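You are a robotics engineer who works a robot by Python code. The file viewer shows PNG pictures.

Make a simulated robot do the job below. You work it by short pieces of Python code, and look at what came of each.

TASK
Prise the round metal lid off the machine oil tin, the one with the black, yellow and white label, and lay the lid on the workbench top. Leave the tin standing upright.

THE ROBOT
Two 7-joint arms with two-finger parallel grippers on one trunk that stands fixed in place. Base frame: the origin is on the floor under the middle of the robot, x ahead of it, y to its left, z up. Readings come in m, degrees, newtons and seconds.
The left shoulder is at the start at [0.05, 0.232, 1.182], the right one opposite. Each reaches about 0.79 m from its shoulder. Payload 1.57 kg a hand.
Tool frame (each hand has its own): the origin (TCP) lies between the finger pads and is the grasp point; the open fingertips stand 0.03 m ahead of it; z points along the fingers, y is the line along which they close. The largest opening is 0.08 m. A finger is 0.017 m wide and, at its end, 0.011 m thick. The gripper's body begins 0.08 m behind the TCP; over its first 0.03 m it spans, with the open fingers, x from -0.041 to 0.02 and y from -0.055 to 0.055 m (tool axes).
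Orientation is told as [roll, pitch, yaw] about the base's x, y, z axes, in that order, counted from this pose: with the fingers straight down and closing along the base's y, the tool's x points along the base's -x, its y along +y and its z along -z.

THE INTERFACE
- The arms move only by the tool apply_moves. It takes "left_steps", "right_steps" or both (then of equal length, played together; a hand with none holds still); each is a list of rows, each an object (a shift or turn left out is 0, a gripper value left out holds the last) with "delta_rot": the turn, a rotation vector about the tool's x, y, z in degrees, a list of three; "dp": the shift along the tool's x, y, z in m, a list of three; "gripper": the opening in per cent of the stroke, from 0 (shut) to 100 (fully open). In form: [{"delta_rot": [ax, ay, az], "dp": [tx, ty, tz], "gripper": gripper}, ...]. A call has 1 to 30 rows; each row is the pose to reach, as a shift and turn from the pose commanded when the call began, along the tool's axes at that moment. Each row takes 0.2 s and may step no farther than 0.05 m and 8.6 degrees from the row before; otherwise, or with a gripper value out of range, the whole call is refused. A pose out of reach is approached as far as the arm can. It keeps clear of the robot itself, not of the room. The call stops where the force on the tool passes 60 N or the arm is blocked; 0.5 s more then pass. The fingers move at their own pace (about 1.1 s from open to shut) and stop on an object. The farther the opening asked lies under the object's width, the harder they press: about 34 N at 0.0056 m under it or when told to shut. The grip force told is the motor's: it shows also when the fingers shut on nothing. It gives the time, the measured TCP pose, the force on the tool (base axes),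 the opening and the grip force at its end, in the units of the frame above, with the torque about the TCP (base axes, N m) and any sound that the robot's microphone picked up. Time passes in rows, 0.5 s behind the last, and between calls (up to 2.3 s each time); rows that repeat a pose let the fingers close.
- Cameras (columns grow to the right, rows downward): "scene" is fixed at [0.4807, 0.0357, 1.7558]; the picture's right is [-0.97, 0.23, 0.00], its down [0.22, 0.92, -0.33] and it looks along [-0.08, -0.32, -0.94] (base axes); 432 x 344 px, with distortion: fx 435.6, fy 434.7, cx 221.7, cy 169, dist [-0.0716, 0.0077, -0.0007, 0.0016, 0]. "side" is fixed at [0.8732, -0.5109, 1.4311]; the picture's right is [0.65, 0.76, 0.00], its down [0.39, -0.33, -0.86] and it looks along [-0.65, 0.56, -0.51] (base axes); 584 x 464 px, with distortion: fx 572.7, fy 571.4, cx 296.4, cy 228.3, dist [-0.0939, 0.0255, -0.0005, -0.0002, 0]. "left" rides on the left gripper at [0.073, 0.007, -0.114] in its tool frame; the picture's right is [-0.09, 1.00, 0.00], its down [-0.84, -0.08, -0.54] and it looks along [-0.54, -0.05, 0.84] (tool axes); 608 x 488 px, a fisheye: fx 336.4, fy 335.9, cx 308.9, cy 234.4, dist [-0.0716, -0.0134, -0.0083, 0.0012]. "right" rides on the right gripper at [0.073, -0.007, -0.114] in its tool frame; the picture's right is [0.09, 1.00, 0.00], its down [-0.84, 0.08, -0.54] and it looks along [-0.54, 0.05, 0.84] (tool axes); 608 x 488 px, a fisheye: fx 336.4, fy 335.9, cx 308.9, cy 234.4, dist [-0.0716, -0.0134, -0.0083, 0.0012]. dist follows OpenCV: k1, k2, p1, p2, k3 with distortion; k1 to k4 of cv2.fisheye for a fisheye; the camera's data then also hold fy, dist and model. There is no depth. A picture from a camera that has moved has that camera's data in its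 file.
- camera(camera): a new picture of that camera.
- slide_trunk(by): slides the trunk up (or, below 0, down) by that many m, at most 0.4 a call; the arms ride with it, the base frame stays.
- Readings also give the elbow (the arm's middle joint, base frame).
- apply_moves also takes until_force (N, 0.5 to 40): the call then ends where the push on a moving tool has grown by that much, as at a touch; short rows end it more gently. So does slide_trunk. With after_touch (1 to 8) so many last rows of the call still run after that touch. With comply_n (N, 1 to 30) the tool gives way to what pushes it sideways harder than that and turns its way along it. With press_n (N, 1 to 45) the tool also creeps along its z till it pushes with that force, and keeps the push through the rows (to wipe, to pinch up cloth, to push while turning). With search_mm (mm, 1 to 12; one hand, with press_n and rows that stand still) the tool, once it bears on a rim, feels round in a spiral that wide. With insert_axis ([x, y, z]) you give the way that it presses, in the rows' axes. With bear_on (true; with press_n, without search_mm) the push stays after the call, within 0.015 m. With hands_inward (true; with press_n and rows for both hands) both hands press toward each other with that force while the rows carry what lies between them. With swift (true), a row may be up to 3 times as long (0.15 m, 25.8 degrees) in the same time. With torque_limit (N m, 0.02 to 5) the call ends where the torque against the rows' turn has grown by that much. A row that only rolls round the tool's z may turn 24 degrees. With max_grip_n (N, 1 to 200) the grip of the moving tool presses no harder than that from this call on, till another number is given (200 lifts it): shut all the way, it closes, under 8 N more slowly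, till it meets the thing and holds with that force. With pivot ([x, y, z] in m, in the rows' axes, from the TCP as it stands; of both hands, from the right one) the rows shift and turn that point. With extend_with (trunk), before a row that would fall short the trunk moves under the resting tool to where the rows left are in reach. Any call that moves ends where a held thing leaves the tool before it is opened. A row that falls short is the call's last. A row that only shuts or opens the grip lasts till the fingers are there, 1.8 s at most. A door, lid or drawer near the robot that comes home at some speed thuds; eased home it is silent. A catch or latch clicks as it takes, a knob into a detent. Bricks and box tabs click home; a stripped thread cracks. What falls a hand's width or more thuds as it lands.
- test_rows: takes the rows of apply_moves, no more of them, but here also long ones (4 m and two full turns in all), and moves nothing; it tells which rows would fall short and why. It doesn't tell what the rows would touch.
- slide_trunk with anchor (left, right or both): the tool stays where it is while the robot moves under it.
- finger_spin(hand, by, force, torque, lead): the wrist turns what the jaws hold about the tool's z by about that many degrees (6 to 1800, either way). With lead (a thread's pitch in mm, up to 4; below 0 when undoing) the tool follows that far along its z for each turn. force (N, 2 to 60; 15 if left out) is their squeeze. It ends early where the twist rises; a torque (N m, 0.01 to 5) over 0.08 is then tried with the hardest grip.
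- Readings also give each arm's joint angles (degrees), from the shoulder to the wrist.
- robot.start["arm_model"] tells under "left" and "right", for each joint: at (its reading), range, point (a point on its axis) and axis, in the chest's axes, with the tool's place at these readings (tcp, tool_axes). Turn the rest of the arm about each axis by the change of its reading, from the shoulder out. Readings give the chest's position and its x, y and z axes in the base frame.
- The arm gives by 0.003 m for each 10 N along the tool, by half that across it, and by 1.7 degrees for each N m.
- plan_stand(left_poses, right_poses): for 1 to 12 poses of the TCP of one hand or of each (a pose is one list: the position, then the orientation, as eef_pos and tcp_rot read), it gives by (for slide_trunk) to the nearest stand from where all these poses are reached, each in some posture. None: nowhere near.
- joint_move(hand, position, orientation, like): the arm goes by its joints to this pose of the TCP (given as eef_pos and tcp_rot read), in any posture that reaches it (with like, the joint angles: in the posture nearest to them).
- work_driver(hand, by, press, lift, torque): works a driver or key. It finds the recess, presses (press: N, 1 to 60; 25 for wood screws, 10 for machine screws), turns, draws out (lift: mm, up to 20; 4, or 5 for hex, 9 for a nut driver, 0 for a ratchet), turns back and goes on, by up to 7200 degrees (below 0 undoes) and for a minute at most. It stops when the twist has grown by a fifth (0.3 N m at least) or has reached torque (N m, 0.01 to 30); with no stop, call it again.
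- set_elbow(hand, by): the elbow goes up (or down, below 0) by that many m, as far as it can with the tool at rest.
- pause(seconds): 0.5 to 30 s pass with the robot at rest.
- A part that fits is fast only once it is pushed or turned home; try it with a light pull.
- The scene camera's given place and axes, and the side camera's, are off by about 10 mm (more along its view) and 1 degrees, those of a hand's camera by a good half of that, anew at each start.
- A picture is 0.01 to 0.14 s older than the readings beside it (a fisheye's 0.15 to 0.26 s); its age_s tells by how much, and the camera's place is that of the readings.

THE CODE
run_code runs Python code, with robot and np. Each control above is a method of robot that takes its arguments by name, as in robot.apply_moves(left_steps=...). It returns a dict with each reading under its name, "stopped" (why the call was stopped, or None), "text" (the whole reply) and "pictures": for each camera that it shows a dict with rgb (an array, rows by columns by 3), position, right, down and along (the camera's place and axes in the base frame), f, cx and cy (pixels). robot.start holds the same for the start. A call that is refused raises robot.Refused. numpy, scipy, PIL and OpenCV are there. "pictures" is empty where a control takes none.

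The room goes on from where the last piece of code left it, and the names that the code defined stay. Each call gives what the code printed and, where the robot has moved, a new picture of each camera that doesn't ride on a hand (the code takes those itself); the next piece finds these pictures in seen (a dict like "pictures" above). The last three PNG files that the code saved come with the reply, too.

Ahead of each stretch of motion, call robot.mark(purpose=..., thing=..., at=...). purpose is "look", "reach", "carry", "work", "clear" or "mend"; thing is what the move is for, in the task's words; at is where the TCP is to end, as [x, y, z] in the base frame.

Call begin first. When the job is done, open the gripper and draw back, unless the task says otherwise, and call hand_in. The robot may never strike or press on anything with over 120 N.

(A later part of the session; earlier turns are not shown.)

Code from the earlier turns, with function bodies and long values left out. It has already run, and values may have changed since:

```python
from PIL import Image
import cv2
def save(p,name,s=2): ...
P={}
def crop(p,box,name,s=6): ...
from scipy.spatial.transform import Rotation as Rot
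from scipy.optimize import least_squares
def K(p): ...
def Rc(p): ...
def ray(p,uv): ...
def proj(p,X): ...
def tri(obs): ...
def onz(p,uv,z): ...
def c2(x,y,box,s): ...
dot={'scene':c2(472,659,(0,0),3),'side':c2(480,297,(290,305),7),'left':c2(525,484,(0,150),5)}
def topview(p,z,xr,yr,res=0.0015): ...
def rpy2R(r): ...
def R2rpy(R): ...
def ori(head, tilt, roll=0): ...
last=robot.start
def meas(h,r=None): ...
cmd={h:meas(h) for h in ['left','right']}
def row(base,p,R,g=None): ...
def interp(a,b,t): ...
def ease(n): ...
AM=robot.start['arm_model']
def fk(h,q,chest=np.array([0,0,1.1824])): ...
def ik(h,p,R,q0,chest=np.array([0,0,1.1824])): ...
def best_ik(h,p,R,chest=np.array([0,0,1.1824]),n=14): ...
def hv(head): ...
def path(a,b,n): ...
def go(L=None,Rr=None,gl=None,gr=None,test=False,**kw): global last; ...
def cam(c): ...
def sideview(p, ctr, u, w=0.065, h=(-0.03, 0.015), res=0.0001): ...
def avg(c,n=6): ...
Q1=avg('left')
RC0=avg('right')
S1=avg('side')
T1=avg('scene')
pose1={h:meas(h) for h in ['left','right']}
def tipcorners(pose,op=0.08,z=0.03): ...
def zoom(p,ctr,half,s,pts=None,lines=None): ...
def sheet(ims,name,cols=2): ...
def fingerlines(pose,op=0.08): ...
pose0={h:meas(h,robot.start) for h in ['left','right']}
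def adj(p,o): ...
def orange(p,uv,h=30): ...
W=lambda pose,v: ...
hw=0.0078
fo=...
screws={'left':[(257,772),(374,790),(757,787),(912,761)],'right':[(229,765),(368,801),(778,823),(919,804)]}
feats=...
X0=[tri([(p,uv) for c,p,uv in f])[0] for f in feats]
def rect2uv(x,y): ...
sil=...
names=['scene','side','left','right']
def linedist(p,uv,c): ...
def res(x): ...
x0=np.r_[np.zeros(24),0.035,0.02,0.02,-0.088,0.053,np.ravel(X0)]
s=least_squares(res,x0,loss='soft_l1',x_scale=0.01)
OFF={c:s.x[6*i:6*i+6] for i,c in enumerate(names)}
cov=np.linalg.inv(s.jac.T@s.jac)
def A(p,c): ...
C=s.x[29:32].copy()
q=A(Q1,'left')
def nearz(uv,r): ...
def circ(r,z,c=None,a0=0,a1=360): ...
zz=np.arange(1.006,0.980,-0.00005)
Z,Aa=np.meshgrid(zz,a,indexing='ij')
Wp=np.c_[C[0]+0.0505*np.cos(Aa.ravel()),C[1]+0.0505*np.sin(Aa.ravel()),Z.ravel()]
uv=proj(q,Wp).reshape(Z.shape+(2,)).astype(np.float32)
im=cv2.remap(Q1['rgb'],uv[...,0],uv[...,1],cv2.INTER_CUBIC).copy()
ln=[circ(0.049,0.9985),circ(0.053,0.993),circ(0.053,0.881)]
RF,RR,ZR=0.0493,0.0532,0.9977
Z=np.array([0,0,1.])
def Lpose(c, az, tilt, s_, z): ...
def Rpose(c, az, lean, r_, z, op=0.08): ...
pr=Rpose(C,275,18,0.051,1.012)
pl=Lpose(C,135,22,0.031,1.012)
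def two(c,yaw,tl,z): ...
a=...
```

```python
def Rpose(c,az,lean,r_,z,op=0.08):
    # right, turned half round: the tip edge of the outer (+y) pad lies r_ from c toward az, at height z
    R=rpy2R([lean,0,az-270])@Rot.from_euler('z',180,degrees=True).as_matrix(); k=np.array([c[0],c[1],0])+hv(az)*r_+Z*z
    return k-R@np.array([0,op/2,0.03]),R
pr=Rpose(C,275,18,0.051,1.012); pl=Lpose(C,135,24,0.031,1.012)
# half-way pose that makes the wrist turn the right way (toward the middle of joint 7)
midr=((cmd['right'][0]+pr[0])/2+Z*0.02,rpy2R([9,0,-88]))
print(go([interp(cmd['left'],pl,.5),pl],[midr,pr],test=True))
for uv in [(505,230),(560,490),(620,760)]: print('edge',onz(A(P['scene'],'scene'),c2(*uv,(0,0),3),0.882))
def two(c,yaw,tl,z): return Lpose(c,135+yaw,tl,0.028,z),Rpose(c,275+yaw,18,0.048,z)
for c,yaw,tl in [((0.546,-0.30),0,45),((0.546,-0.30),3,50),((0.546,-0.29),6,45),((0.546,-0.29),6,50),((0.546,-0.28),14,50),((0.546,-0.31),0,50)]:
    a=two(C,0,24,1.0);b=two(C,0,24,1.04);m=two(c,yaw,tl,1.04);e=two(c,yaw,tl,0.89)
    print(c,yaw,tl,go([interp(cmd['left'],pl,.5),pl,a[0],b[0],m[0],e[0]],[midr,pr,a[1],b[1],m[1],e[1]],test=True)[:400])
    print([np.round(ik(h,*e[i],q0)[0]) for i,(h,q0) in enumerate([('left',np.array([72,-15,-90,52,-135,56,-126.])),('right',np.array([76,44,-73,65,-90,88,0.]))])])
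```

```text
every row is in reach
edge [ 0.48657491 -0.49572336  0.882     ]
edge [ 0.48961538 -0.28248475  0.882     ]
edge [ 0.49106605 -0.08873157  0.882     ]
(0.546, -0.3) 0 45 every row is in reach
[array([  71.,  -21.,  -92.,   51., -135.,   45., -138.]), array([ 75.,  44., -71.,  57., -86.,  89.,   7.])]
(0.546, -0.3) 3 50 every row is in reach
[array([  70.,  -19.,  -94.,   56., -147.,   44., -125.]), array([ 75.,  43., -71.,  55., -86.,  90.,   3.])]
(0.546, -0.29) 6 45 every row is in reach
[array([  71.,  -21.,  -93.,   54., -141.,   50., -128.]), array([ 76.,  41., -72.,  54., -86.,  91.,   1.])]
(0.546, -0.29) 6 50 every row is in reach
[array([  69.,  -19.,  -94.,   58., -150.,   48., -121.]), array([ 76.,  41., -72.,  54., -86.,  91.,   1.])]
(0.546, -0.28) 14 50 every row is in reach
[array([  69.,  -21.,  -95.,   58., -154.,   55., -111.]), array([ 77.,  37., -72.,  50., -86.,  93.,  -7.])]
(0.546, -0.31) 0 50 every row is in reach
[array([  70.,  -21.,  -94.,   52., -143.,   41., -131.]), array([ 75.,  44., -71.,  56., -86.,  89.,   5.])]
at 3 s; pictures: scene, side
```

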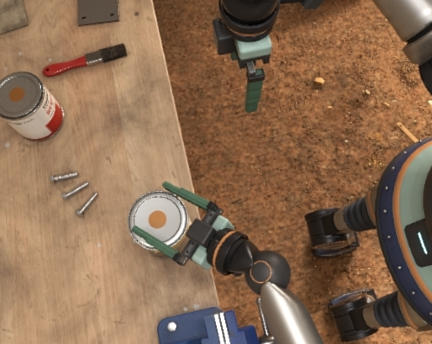

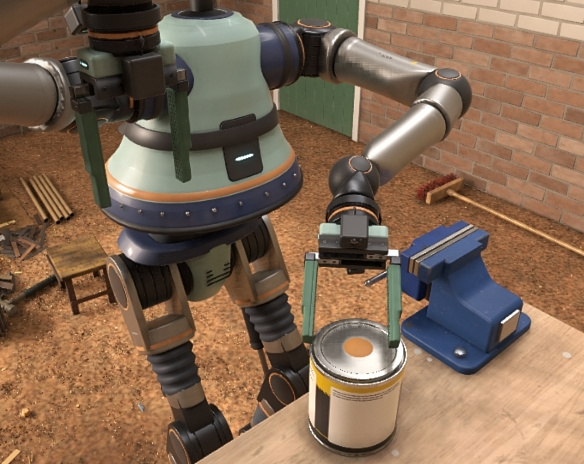

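```python
n=26
e_=ease(n)
p0r=cmd['right'][0].copy()
Rr=[]
for t in e_:
    R=rpy2R([18*t**2,0,5*t])@Rot.from_euler('z',180*t,degrees=True).as_matrix()
    w=t**1.6
    p=p0r+(pr[0]-p0r)*np.array([t**1.2,w,t**1.8])
    Rr.append((p,R))
print(np.abs(Rr[-1][1]-pr[1]).max(),R2rpy(Rr[12][1]))
L=[]
p0l=cmd['left']
for t in np.r_[ease(16),np.ones(n-16)]:
    p,R=interp(p0l,pl,t); L.append((p+Z*0.006*np.sin(np.pi*t),R))
def hull(ps):
    pts=[[x,y,z] for x in(-.0085,.0085) for y in(-.051,-.04,.04,.051) for z in(.03,0,-.04,-.08)]+[[x,y,z] for x in(-.041,0,.02) for y in(-.055,0,.055) for z in(-.08,-.11,-.14)]+[[x,y,z] for x in(.05,.095) for y in(-.03,.03) for z in(-.1,-.15)]+[[.045*np.cos(a),.045*np.sin(a),z] for a in np.arange(8)*.785 for z in(-.17,-.21,-.25)]
    return ps[0]+np.array(pts)@ps[1].T
from scipy.spatial.distance import cdist
print([round(cdist(hull(a),hull(b)).min(),3) for a,b in zip(L,Rr)])
print([round(hull(a)[:32,2].min(),3) for a in L])
print(go(L,Rr,test=True))
```

```text
0.0 [  0.    4.5 -87.5]
[np.float64(0.135), np.float64(0.13), np.float64(0.125), np.float64(0.119), np.float64(0.114), np.float64(0.107), np.float64(0.099), np.float64(0.093), np.float64(0.088), np.float64(0.084), np.float64(0.083), np.float64(0.083), np.float64(0.084), np.float64(0.069), np.float64(0.058), np.float64(0.058), np.float64(0.047), np.float64(0.031), np.float64(0.018), np.float64(0.018), np.float64(0.018), np.float64(0.022), np.float64(0.025), np.float64(0.025), np.float64(0.027), np.float64(0.024)]
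[np.float64(1.014), np.float64(1.015), np.float64(1.015), np.float64(1.015), np.float64(1.015), np.float64(1.015), np.float64(1.014), np.float64(1.014), np.float64(1.013), np.float64(1.012), np.float64(1.01), np.float64(1.009), np.float64(1.008), np.float64(1.007), np.float64(1.006), np.float64(1.005), np.float64(1.005), np.float64(1.005), np.float64(1.005), np.float64(1.005), np.float64(1.005), np.float64(1.005), np.float64(1.005), np.float64(1.005), np.float64(1.005), np.float64(1.005)]
every row is in reach
at 3 s; pictures: scene, side
```

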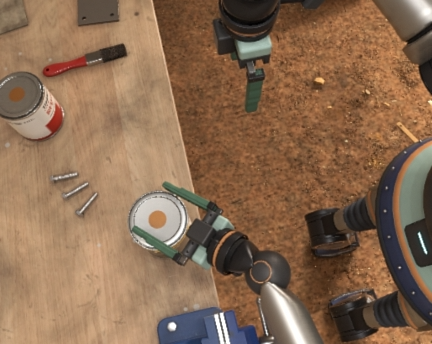

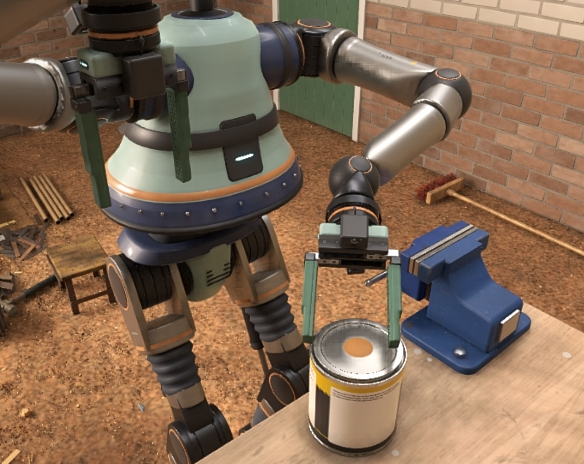

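```python
Rr=[]
for t in e_:
    R=rpy2R([18*t**1.5,0,5*t])@Rot.from_euler('z',180*t,degrees=True).as_matrix()
    p=p0r+(pr[0]-p0r)*np.array([1-(1-t)**1.3,t**3,t**1.6])
    Rr.append((p,R))
d=[round(float(cdist(hull(a),hull(b)).min()),3) for a,b in zip(L,Rr)];print(d)
tt=go(L,Rr,test=True);print(tt)
if min(d)>0.02 and 'every' in tt:
    robot.mark(purpose='reach',thing="the machine oil tin's rim and its lid's edge",at=[float(v) for v in pr[0]])
    r=go(L,Rr)
    Q2=avg('left',3);R2=avg('right',3);S2=avg('side',3);T2=avg('scene',3)
    ln=[circ(RF,1.0017),circ(RR,0.996)]
    sheet([zoom(A(Q2,'left'),(300,215),130,5,lines=ln+fingerlines(meas('left')))],'a.png',1)
    sheet([zoom(A(R2,'right'),(310,215),130,5,lines=ln+fingerlines(meas('right')))],'b.png',1)
    sheet([zoom(A(S2,'side'),(358,335),65,9,lines=ln+fingerlines(meas('right'))+fingerlines(meas('left')))],'c.png',1)
```

```text
[0.133, 0.127, 0.121, 0.116, 0.111, 0.104, 0.1, 0.098, 0.098, 0.101, 0.106, 0.108, 0.099, 0.088, 0.084, 0.076, 0.061, 0.049, 0.043, 0.044, 0.036, 0.031, 0.033, 0.035, 0.031, 0.024]
every row is in reach
t: 8.9
left_eef_pos: [0.5239, -0.1145, 1.0359]
left_tcp_rot: [-0.1, -24.2, -45.0]
left_wrist_force: [0.0, 0.9, -0.1]
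left_wrist_torque: [-0.03, -0.02, -0.01]
left_opening: 0.0799
left_grip_force: 0.0
left_joint angles: [105.1, -2.5, -103.8, 67.3, -80.3, 60.7, -155.1]
left_elbow: [0.3339, 0.1986, 1.2549]
right_eef_pos: [0.5623, -0.174, 1.0534]
right_tcp_rot: [-18.3, -0.1, -174.9]
right_wrist_force: [-0.7, 0.0, -0.6]
right_wrist_torque: [-0.01, -0.02, -0.01]
right_opening: 0.08
right_grip_force: 0.0
right_joint angles: [110.9, 27.0, -117.9, 59.3, -47.6, 78.5, 19.0]
right_elbow: [0.3063, -0.3531, 1.2728]
left joints allow a turn about the tool's z of: [10.0, -350.0]
right joints allow a turn about the tool's z of: [160.0, -190.0]
trunk travel left (down, up): [-0.35, 0.093]
chest position: [-0.0003, 0.0003, 1.1835]
chest axes: [[1.0, 0.0, 0.0], [0.0, 1.0, 0.0], [0.0, 0.0, 1.0]]
at 9 s; pictures: scene, side, a.png, b.png, c.png
```

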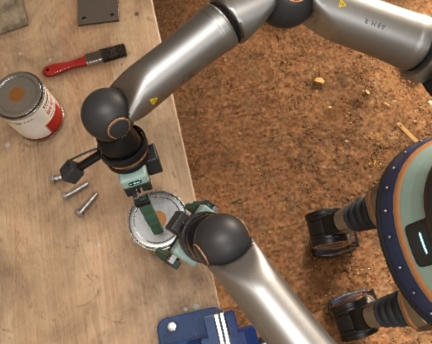

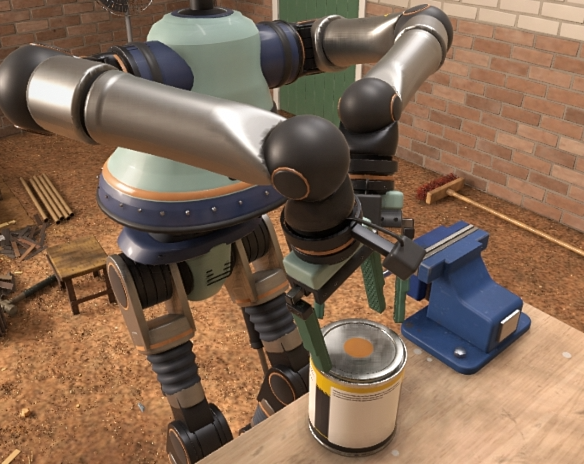

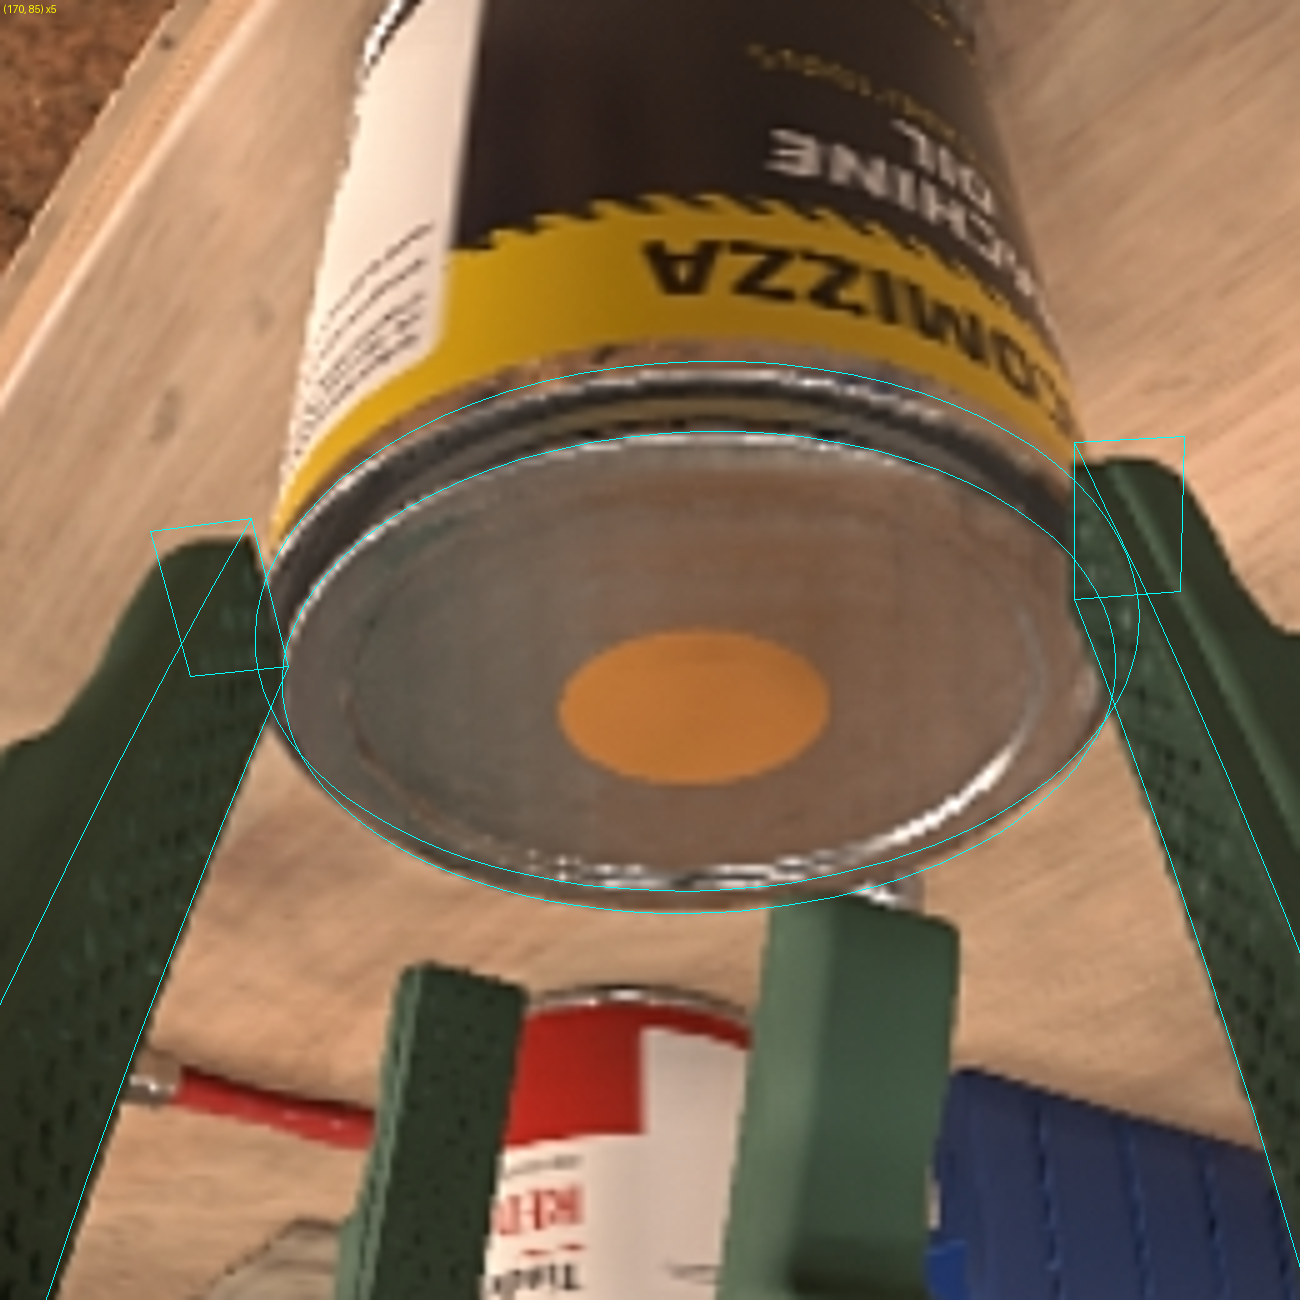

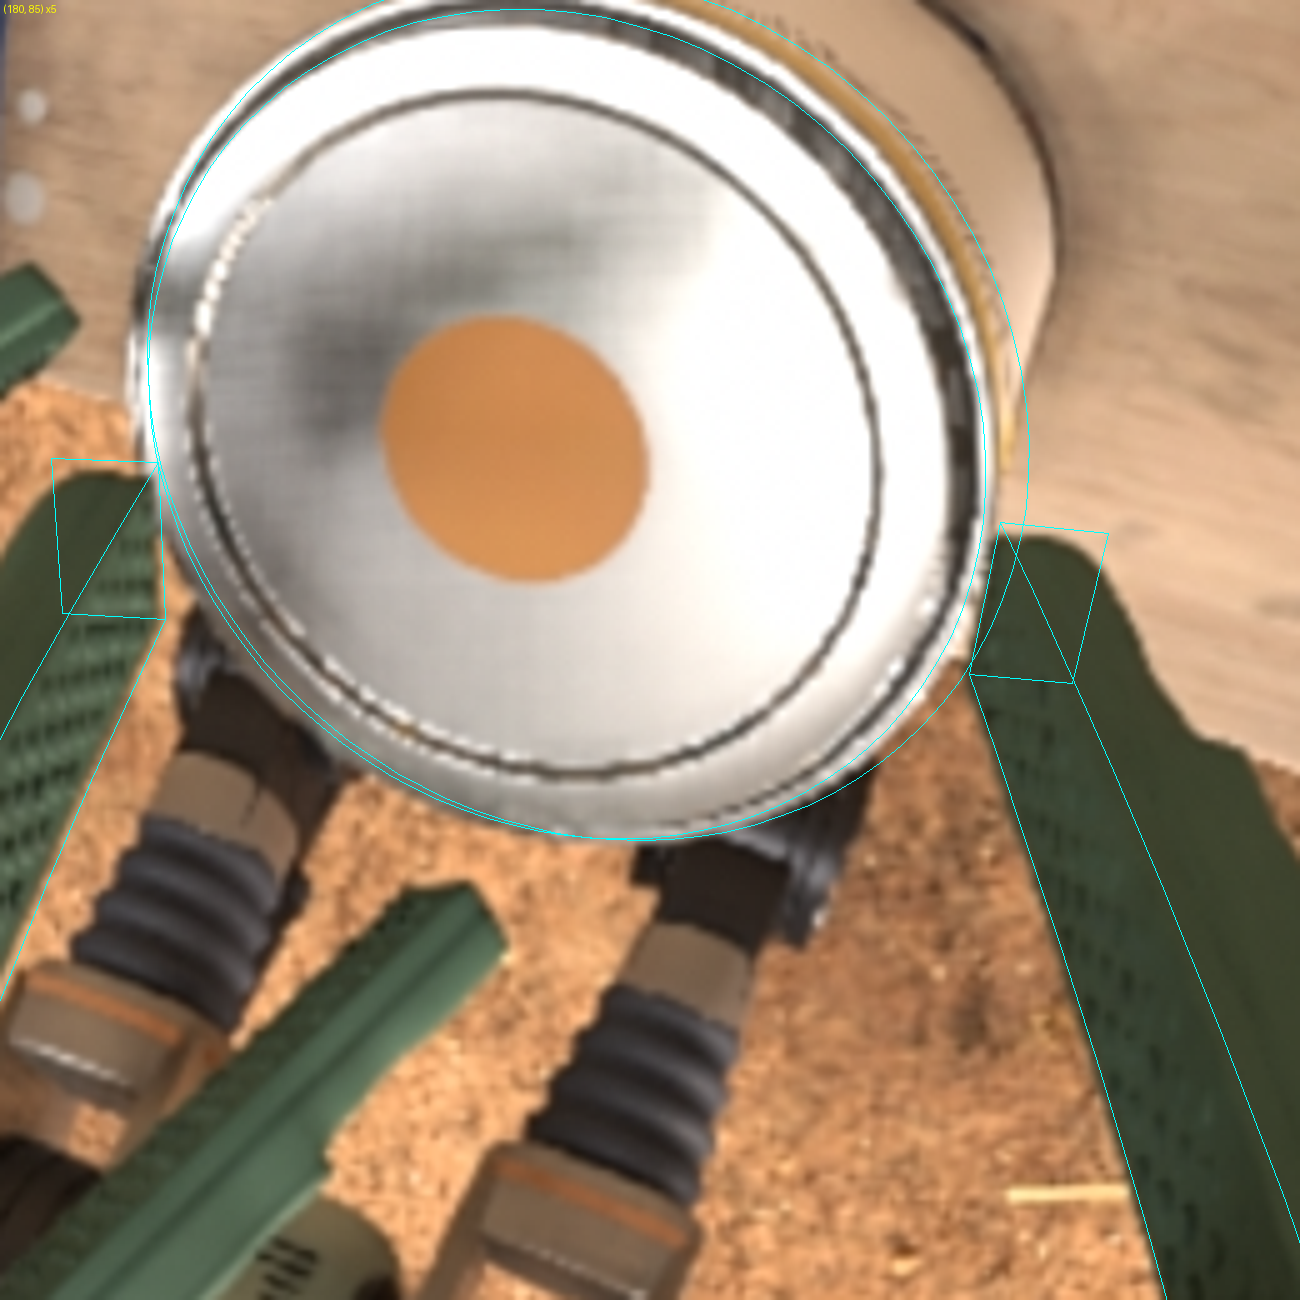

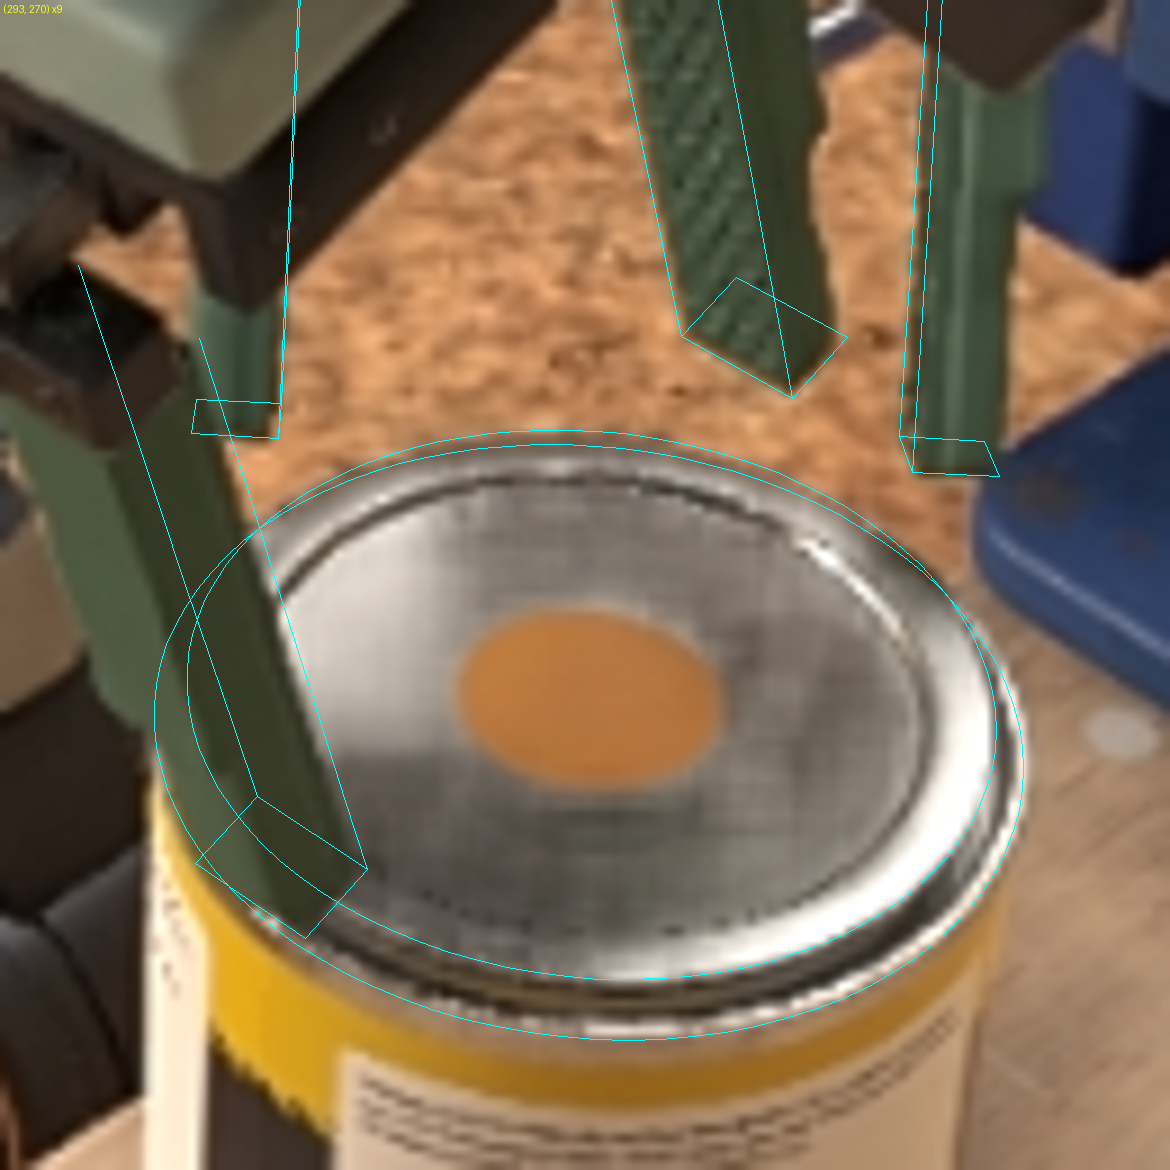

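```python
pose2={h:meas(h) for h in ['left','right']}
def dotedge(p,uv,h=45):
    x0,y0=int(uv[0]-h),int(uv[1]-h);im=p['rgb'][y0:y0+2*h,x0:x0+2*h].astype(np.float32)
    im=cv2.resize(im,None,fx=4,fy=4,interpolation=cv2.INTER_CUBIC)
    s_=(im[...,0]-im[...,2])/(im.sum(2)+1);c=s_[4*h-8:4*h+8,4*h-8:4*h+8].mean();pts=[]
    for a in np.linspace(0,2*np.pi,24,endpoint=False):
        rr=np.arange(0,4*h-2);v=s_[(4*h+rr*np.sin(a)).round().astype(int),(4*h+rr*np.cos(a)).round().astype(int)]
        v=np.convolve(v,np.ones(3)/3,'same');g=v[4:]-v[:-4];g[:10]=0
        k0=np.argmax(v[5:]<0.68*c)+5;lo=max(k0-10,0);k=lo+np.argmin(g[lo:k0+8])+2
        pts.append(((4*h+k*np.cos(a)+.5)/4-.5+x0,(4*h+k*np.sin(a)+.5)/4-.5+y0))
    return np.array(pts)
dots=[('left',Q2,dotedge(Q2,c2(694,707,(170,85),5))),('right',R2,dotedge(R2,c2(515,448,(180,85),5))),('side',P['side'],dotedge(P['side'],dot['side'],25)),('scene',P['scene'],dotedge(P['scene'],dot['scene'],16)),('left',P['left'],dotedge(P['left'],dot['left'],20))]
fo2=fo+[('right',R2,W(pose2['left'],[-hw,-0.04,0.03]),c2(470,880,(180,85),5),1.0),('right',R2,W(pose2['left'],[-hw,0.04,0.03]),c2(79,319,(180,85),5),1.0),
 ('left',Q2,W(pose2['right'],[-hw,0.04,0.03]),c2(415,962,(170,85),5),1.0),('left',Q2,W(pose2['right'],[hw,0.04,0.03]),c2(529,990,(170,85),5),1.0),
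 ('side',S2,W(pose2['right'],[hw,-0.04,0.03]),c2(790,395,(293,270),9),0.7),('side',S2,W(pose2['right'],[-hw,-0.04,0.03]),c2(682,333,(293,270),9),0.7),('side',S2,W(pose2['right'],[hw,0.04,0.03]),c2(365,868,(293,270),9),0.7)]
feats2=feats[1:]
feats2[6]=feats2[6]+[('right',R2,c2(25,198,(180,85),5))]
def res2(x):
    o={c:x[6*i:6*i+6] for i,c in enumerate(names)};sc=x[24:28];rr=x[28];rd=x[29];Cc=x[30:33];X=x[33:].reshape(-1,3);r=[]
    for c in names:
        sp,sr=(0.008,np.radians(0.8)) if c in('scene','side') else (0.004,np.radians(0.5))
        r+=list(o[c][:3]/sp)+list(o[c][3:]/sr)
    for c,p,Xw,uv,s_ in fo2: r+=list((proj(adj(p,o[c]),Xw)[0]-uv)/s_)
    for c,p in(('left',Q1),('right',RC0)):
        for yy,uv in zip([-sc[0],-sc[1],sc[1],sc[0]],screws[c]): r+=list((proj(adj(p,o[c]),W(pose1[c],[sc[2],yy,sc[3]]))[0]-c2(*uv,(0,0),2))/1.0)
    r.append((sc[2]-0.015)/0.005)
    for f,Xi in zip(feats2,X):
        for c,p,uv in f: r+=list((proj(adj(p,o[c]),Xi)[0]-uv)/1.0)
    for c,p,uv in sil[:4]: r.append((linedist(adj(p,o[c]),uv,Cc)-rr)/(0.0003 if c=='left' else 0.0006))
    for c,p,pts in dots:
        q=adj(p,o[c]);d=ray(q,pts);Y=q['position']+d*((Cc[2]-q['position'][2])/d[:,2])[:,None]
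        r+=list((np.linalg.norm((Y-Cc)[:,:2],axis=1)-rd)/0.001)
    return np.array(r)
x0=np.r_[s.x[:29],0.016,C,s.x[32:]]
s2=least_squares(res2,x0,loss='soft_l1',x_scale=0.01)
OFF={c:s2.x[6*i:6*i+6] for i,c in enumerate(names)}
for c in names: print(c,np.round(OFF[c][:3]*1000,1),np.round(np.degrees(OFF[c][3:]),2))
print(np.round(s2.x[24:33],4));print(np.round(s2.x[33:].reshape(-1,3),4));print(np.round(s2.fun[24:],1))
C=s2.x[30:33].copy()
ln=[circ(RF,1.0017),circ(RR,0.996),circ(s2.x[29],C[2])]
sheet([zoom(A(Q2,'left'),(300,215),130,5,lines=ln+fingerlines(meas('left'))+fingerlines(meas('right')))],'a.png',1)
sheet([zoom(A(R2,'right'),(300,200),130,5,lines=ln+fingerlines(meas('right'))+fingerlines(meas('left')))],'b.png',1)
```

```text
scene [ -4.  -11.9   7.5] [-1.58 -0.16  0.1 ]
side [1.8 4.4 0.2] [ 0.48  0.1  -0.23]
left [ 6.5  2.2 -1.1] [ 0.32 -1.1  -0.06]
right [5.  0.9 2.7] [0.14 0.88 0.46]
[ 0.0389  0.0213  0.0097 -0.082   0.0524  0.0158  0.5594 -0.15    1.0004]
[[ 0.7667 -0.3086  0.8952]
 [ 0.5824  0.0316  0.9005]
 [ 0.7863 -0.4592  1.0001]
 [ 0.5864 -0.6828  0.8942]
 [ 0.652  -0.6896  0.8952]
 [ 0.4161  0.0222  0.9279]
 [ 0.5306  0.0073  0.8806]
 [ 0.5291 -0.6762  0.8871]]
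[ 0.5  0.9 -0.3  0.7 -1.4  1.4 -0.2  1.  -0.5 -0.6 -0.4 -1.7 -1.1  0.2
 -1.1 -0.8  0.2  2.1 -1.1  1.2  0.8 -0.9 -1.  -0.1 -1.4 -0.3 -0.1  0.2
 -0.5  0.1 -0.1  0.2 -2.  -0.4 -0.9 -1.4  0.6 -0.1  1.2  0.8  1.2  1.8
  4.3 -1.3  1.6 -1.5 -0.3  1.1  0.6  2.  -0.7  1.   0.1 -1.9 -0.2 -1.4
  0.   0.5  0.3  0.9 -0.6  0.9  0.1  0.1 -0.2 -0.4 -0.7 -0.1 -1.1  0.
 -0.4  0.3 -0.1  0.2  0.1  0.1 -0.5  0.4  0.1 -0.4 -0.2  0.1 -0.3  0.2
 -0.2  0.3  0.1  0.   0.5 -0.5  0.   0.   0.7 -0.7  0.1 -0.9 -0.5 -0.1
 -0.1  1.  -0.5  0.4  0.2  0.6 -0.  -0.4  0.3 -0.1  0.4 -0.4  0.   0.
  0.3 -0.3  0.  -0.9 -0.2  2.2  1.1 -0.1  0.5  0.3  0.8 -0.3  1.4  1.6
  1.5  0.1 -0.3  1.1  0.4  1.   0.8  0.8 -0.2  0.4  0.5 -0.1 -0.1  0.6
  0.  -0.5 -0.2 -1.3 -0.9 -1.2 -1.  -1.  -0.5 -0.2 -0.6 -0.1  0.1  0.3
  0.3  0.3  0.7  0.9  0.8 -0.1  0.1 -0.2 -0.5 -0.8 -0.7 -1.1 -1.3 -0.5
 -0.3  0.4 -0.6  0.1 -0.6 -0.3 -0.2 -0.7  0.2  0.1  0.3  0.  -0.   0.
 -0.4 -0.8 -1.1 -0.7 -0.9 -1.2 -0.3 -1.3 -0.7 -1.4 -1.  -1.  -0.5 -0.9
 -0.9 -0.3 -0.6 -0.4 -0.1 -0.2 -0.6 -0.6 -0.2 -0.4 -0.3 -0.8 -0.1 -0.4
 -0.4  0.4 -0.1 -0.5 -0.8  3.2  3.3  2.2  2.1  0.   0.1  1.5  0.9  0.9
  1.8  1.3  0.7  0.9  0.1  0.1  0.5 -0.3  2.1  1.5  2.4  2.7  2.8  3.1
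  3.5]
at 9 s; pictures: a.png, b.png
```

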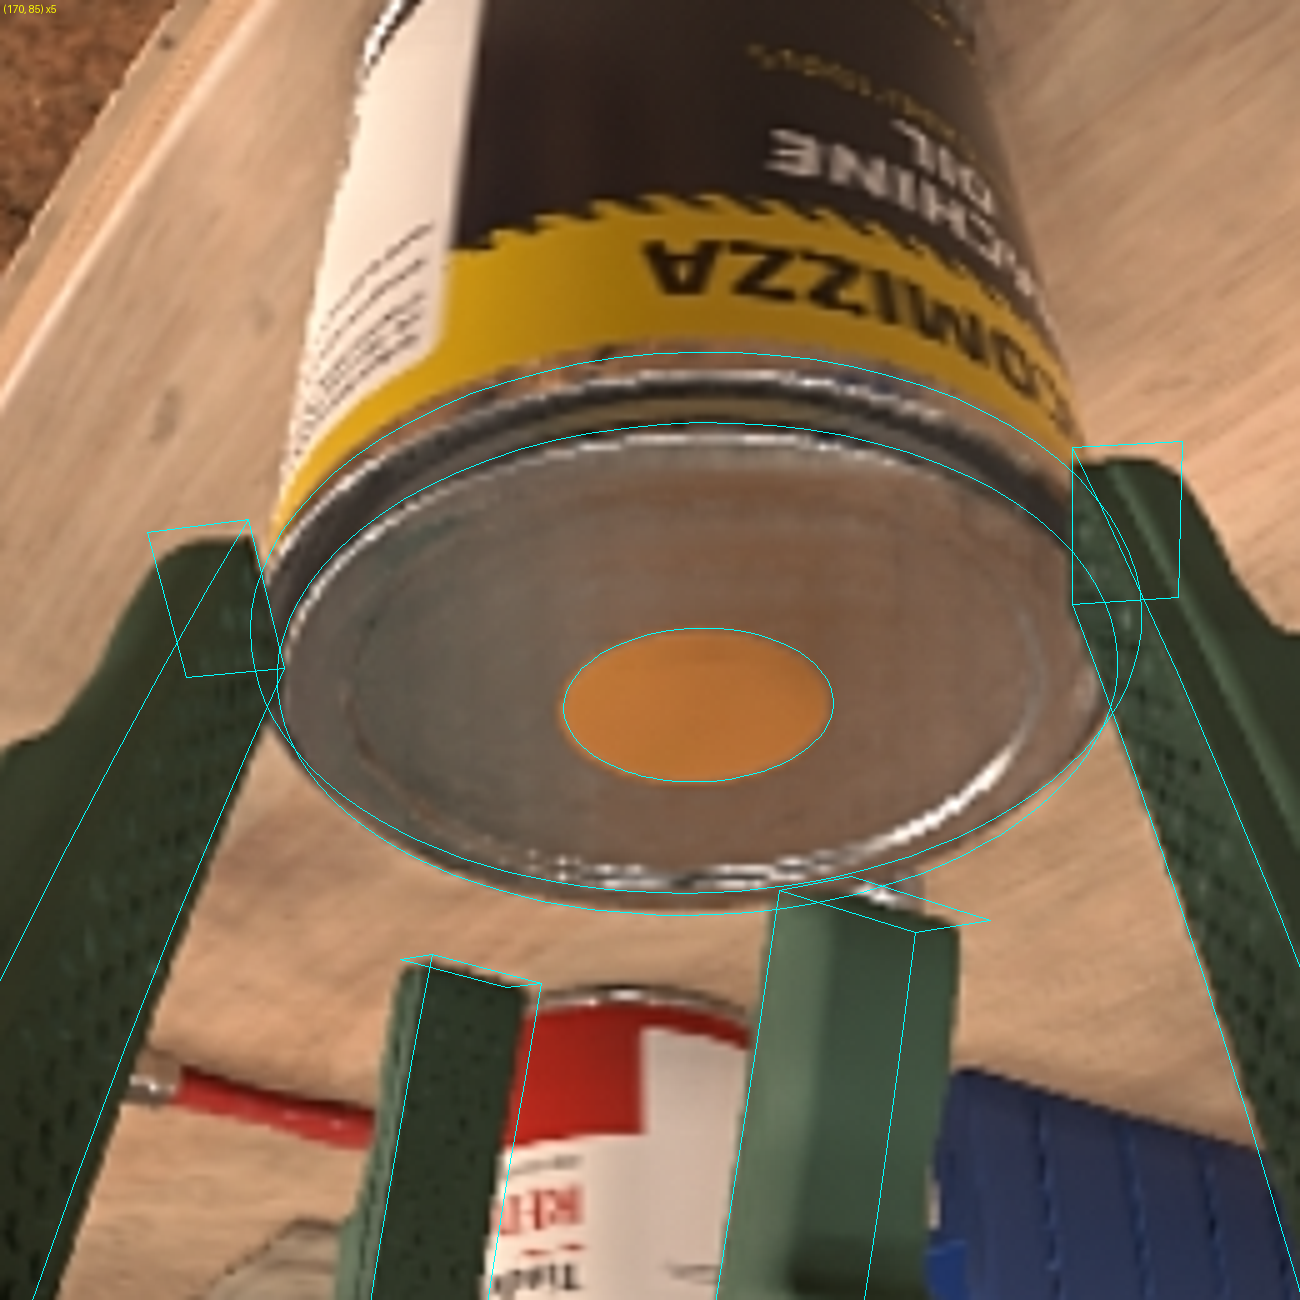

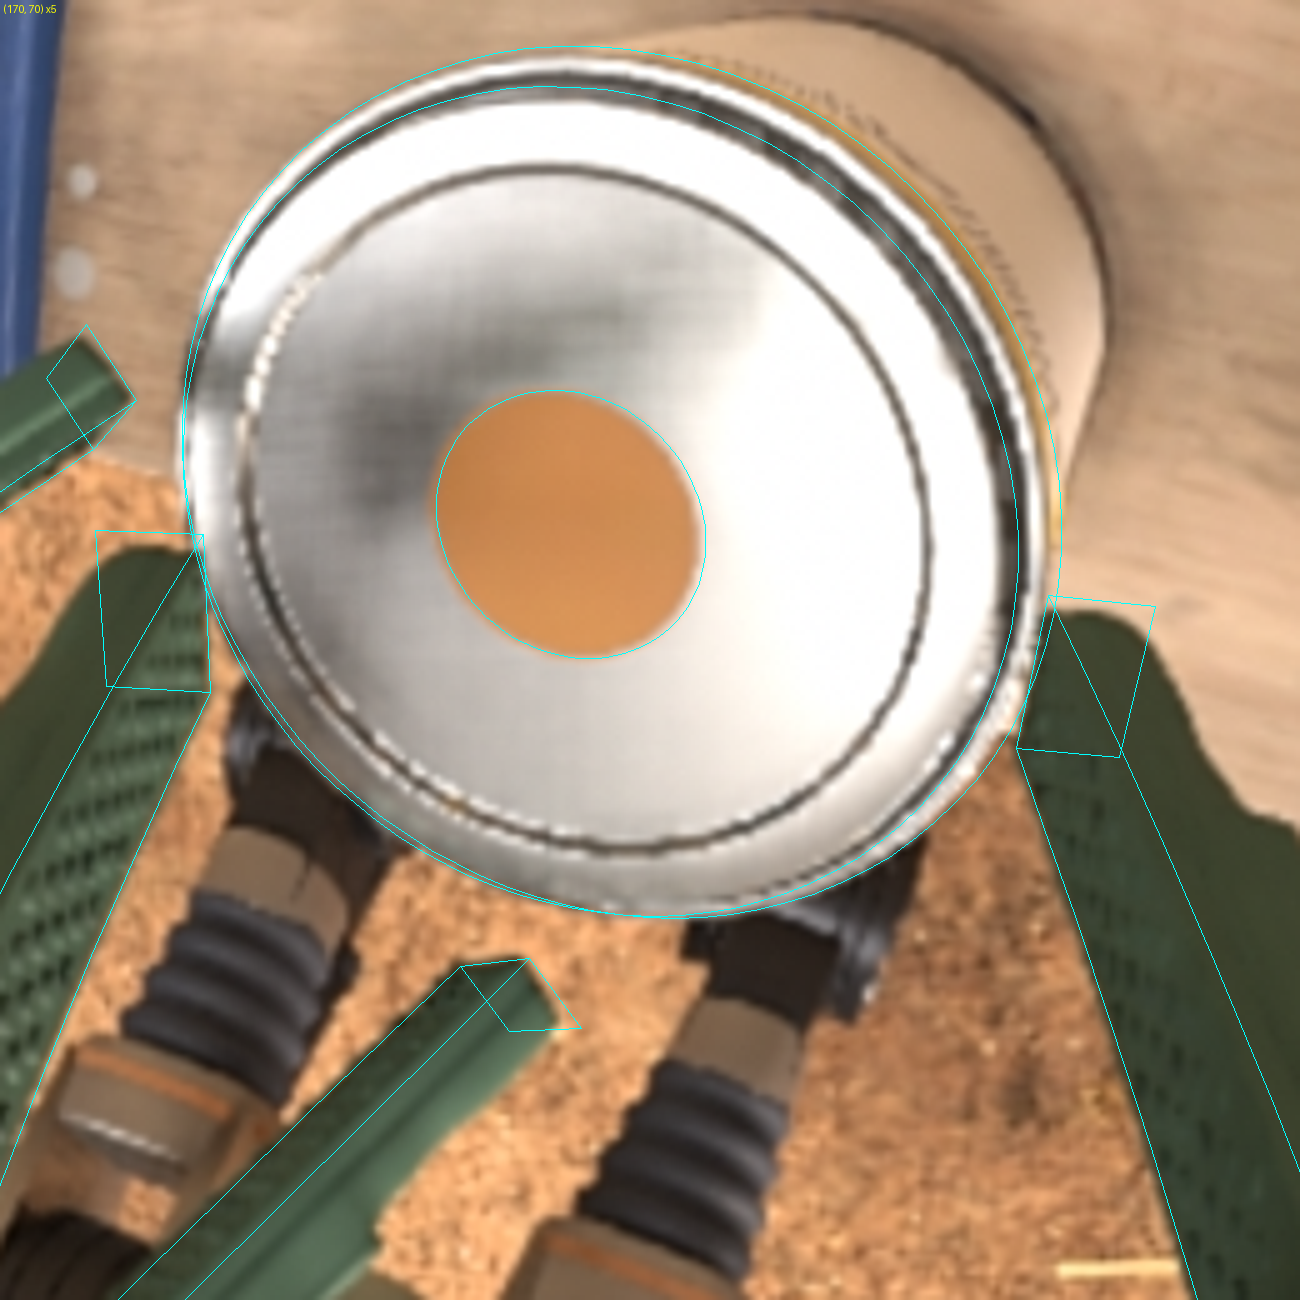

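```python
def dotcentre(p,pts,z):
    d=ray(p,pts);Y=p['position']+d*((z-p['position'][2])/d[:,2])[:,None]
    f=least_squares(lambda x:np.linalg.norm(Y[:,:2]-x[:2],axis=1)-x[2],[*Y[:,:2].mean(0),0.016],loss='soft_l1',f_scale=0.0005);return np.r_[f.x[:2],z],f.x[2]
CL,_=dotcentre(A(Q2,'left'),dots[0][2],C[2]);CR,_=dotcentre(A(R2,'right'),dots[1][2],C[2]);print(CL,CR)
CL=(2*CL+C)/3;CR=(2*CR+C)/3
RF,RR=0.0484,0.0523
AZL,TL,AZR,LR=135,24,275,18
def state(r=None):
    r=r or last
    p,R=meas('left',r);k=p+R@[-0.0085,0,0.03];d=k-CL
    fl=np.array(r['left_wrist_force']);fr=np.array(r['right_wrist_force'])
    print('L s %.1f lat %.1f z %.1f | F out %.1f lat %.1f up %.1f'%(d@hv(AZL)*1e3,d@hv(AZL+90)*1e3,k[2]*1e3,fl@hv(AZL),fl@hv(AZL+90),fl[2]),r['left_wrist_torque'],r['left_opening'])
    p,R=meas('right',r);k=p+R@[0,r['right_opening']/2,0.03];d=k-CR
    print('R r %.1f lat %.1f z %.1f | F out %.1f lat %.1f up %.1f'%(d@hv(AZR)*1e3,d@hv(AZR+90)*1e3,k[2]*1e3,fr@hv(AZR),fr@hv(AZR+90),fr[2]),r['right_wrist_torque'],r['right_opening'])
state()
# measured minus commanded at rest
bl=meas('left')[0]+meas('left')[1]@[-0.0085,0,0.03]-(cmd['left'][0]+cmd['left'][1]@[-0.0085,0,0.03])
br=meas('right')[0]+meas('right')[1]@[0,0.04,0.03]-(cmd['right'][0]+cmd['right'][1]@[0,0.04,0.03]);print(bl,br)
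```

```text
[ 0.55935919 -0.1505231   1.00042322] [ 0.55944151 -0.1490877   1.00042322]
L s 30.4 lat -0.2 z 1012.0 | F out 0.6 lat -0.6 up -0.1 [-0.03, -0.02, -0.01] 0.0799
R r 53.3 lat 0.7 z 1012.4 | F out -0.1 lat -0.7 up -0.6 [-0.01, -0.02, -0.01] 0.08
[-3.97866857e-04  7.05685434e-04  2.07839796e-05] [-3.68498610e-05 -3.03626448e-04  3.57599943e-04]
at 9 s; pictures: none, as the robot has not moved
```

```python
cmd={h:meas(h) for h in ['left','right']}
LP=lambda s_,z:Lpose(CL,AZL,TL,s_,z)
RP=lambda r_,z:Rpose(CR,AZR,LR,r_,z)
L=[LP(0.030,1.009),LP(0.0296,1.005),LP(0.0295,1.002),LP(0.0295,0.9995),LP(0.0295,0.9982),LP(0.0295,0.9977)]
Rr=[RP(0.0515,1.009),RP(0.0502,1.005),RP(0.0498,1.002),RP(0.0498,0.9995),RP(0.0498,0.998),RP(0.0498,0.9972)]
robot.mark(purpose='reach',thing="the machine oil tin's rim and its lid's edge",at=[float(v) for v in Rr[-1][0]])
r=go(L,Rr);state()
def look(ln=None):
    global Qc,Rc_,Sc
    Qc=cam('left');Rc_=cam('right');Sc=cam('side')
    sheet([zoom(A(Qc,'left'),(305,215),120,5)],'a.png',1)
    sheet([zoom(A(Rc_,'right'),(305,200),120,5)],'b.png',1)
    sheet([zoom(A(Sc,'side'),(358,365),85,6)],'c.png',1)
look()
```

```text
t: 10.4
left_eef_pos: [0.5243, -0.1148, 1.0254]
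left_tcp_rot: [0.1, -24.0, -45.1]
left_wrist_force: [-0.6, 0.0, 7.3]
left_wrist_torque: [-0.09, -0.11, -0.02]
left_opening: 0.0799
left_grip_force: 0.1
left_joint angles: [104.0, -3.1, -104.3, 66.6, -81.0, 60.1, -155.2]
left_elbow: [0.3332, 0.1957, 1.2515]
right_eef_pos: [0.5627, -0.1693, 1.0418]
right_tcp_rot: [-17.5, 0.4, -175.2]
right_wrist_force: [-0.1, -0.4, 7.6]
right_wrist_torque: [-0.22, 0.01, 0.02]
right_opening: 0.0795
right_grip_force: 0.1
right_joint angles: [110.2, 26.9, -118.3, 60.8, -48.7, 76.3, 20.1]
right_elbow: [0.3037, -0.3502, 1.2686]
left joints allow a turn about the tool's z of: [10.0, -350.0]
right joints allow a turn about the tool's z of: [160.0, -200.0]
trunk travel left (down, up): [-0.35, 0.093]
chest position: [-0.0015, 0.0001, 1.183]
chest axes: [[1.0, 0.0, 0.0013], [0.0, 1.0, -0.0004], [-0.0013, 0.0004, 1.0]]
L s 30.0 lat -0.3 z 1001.5 | F out 0.4 lat 0.4 up 7.3 [-0.09, -0.11, -0.02] 0.0799
R r 49.0 lat 1.7 z 1001.2 | F out 0.4 lat -0.1 up 7.6 [-0.22, 0.01, 0.02] 0.0795
at 10 s; pictures: scene, side, a.png, b.png, c.png
```

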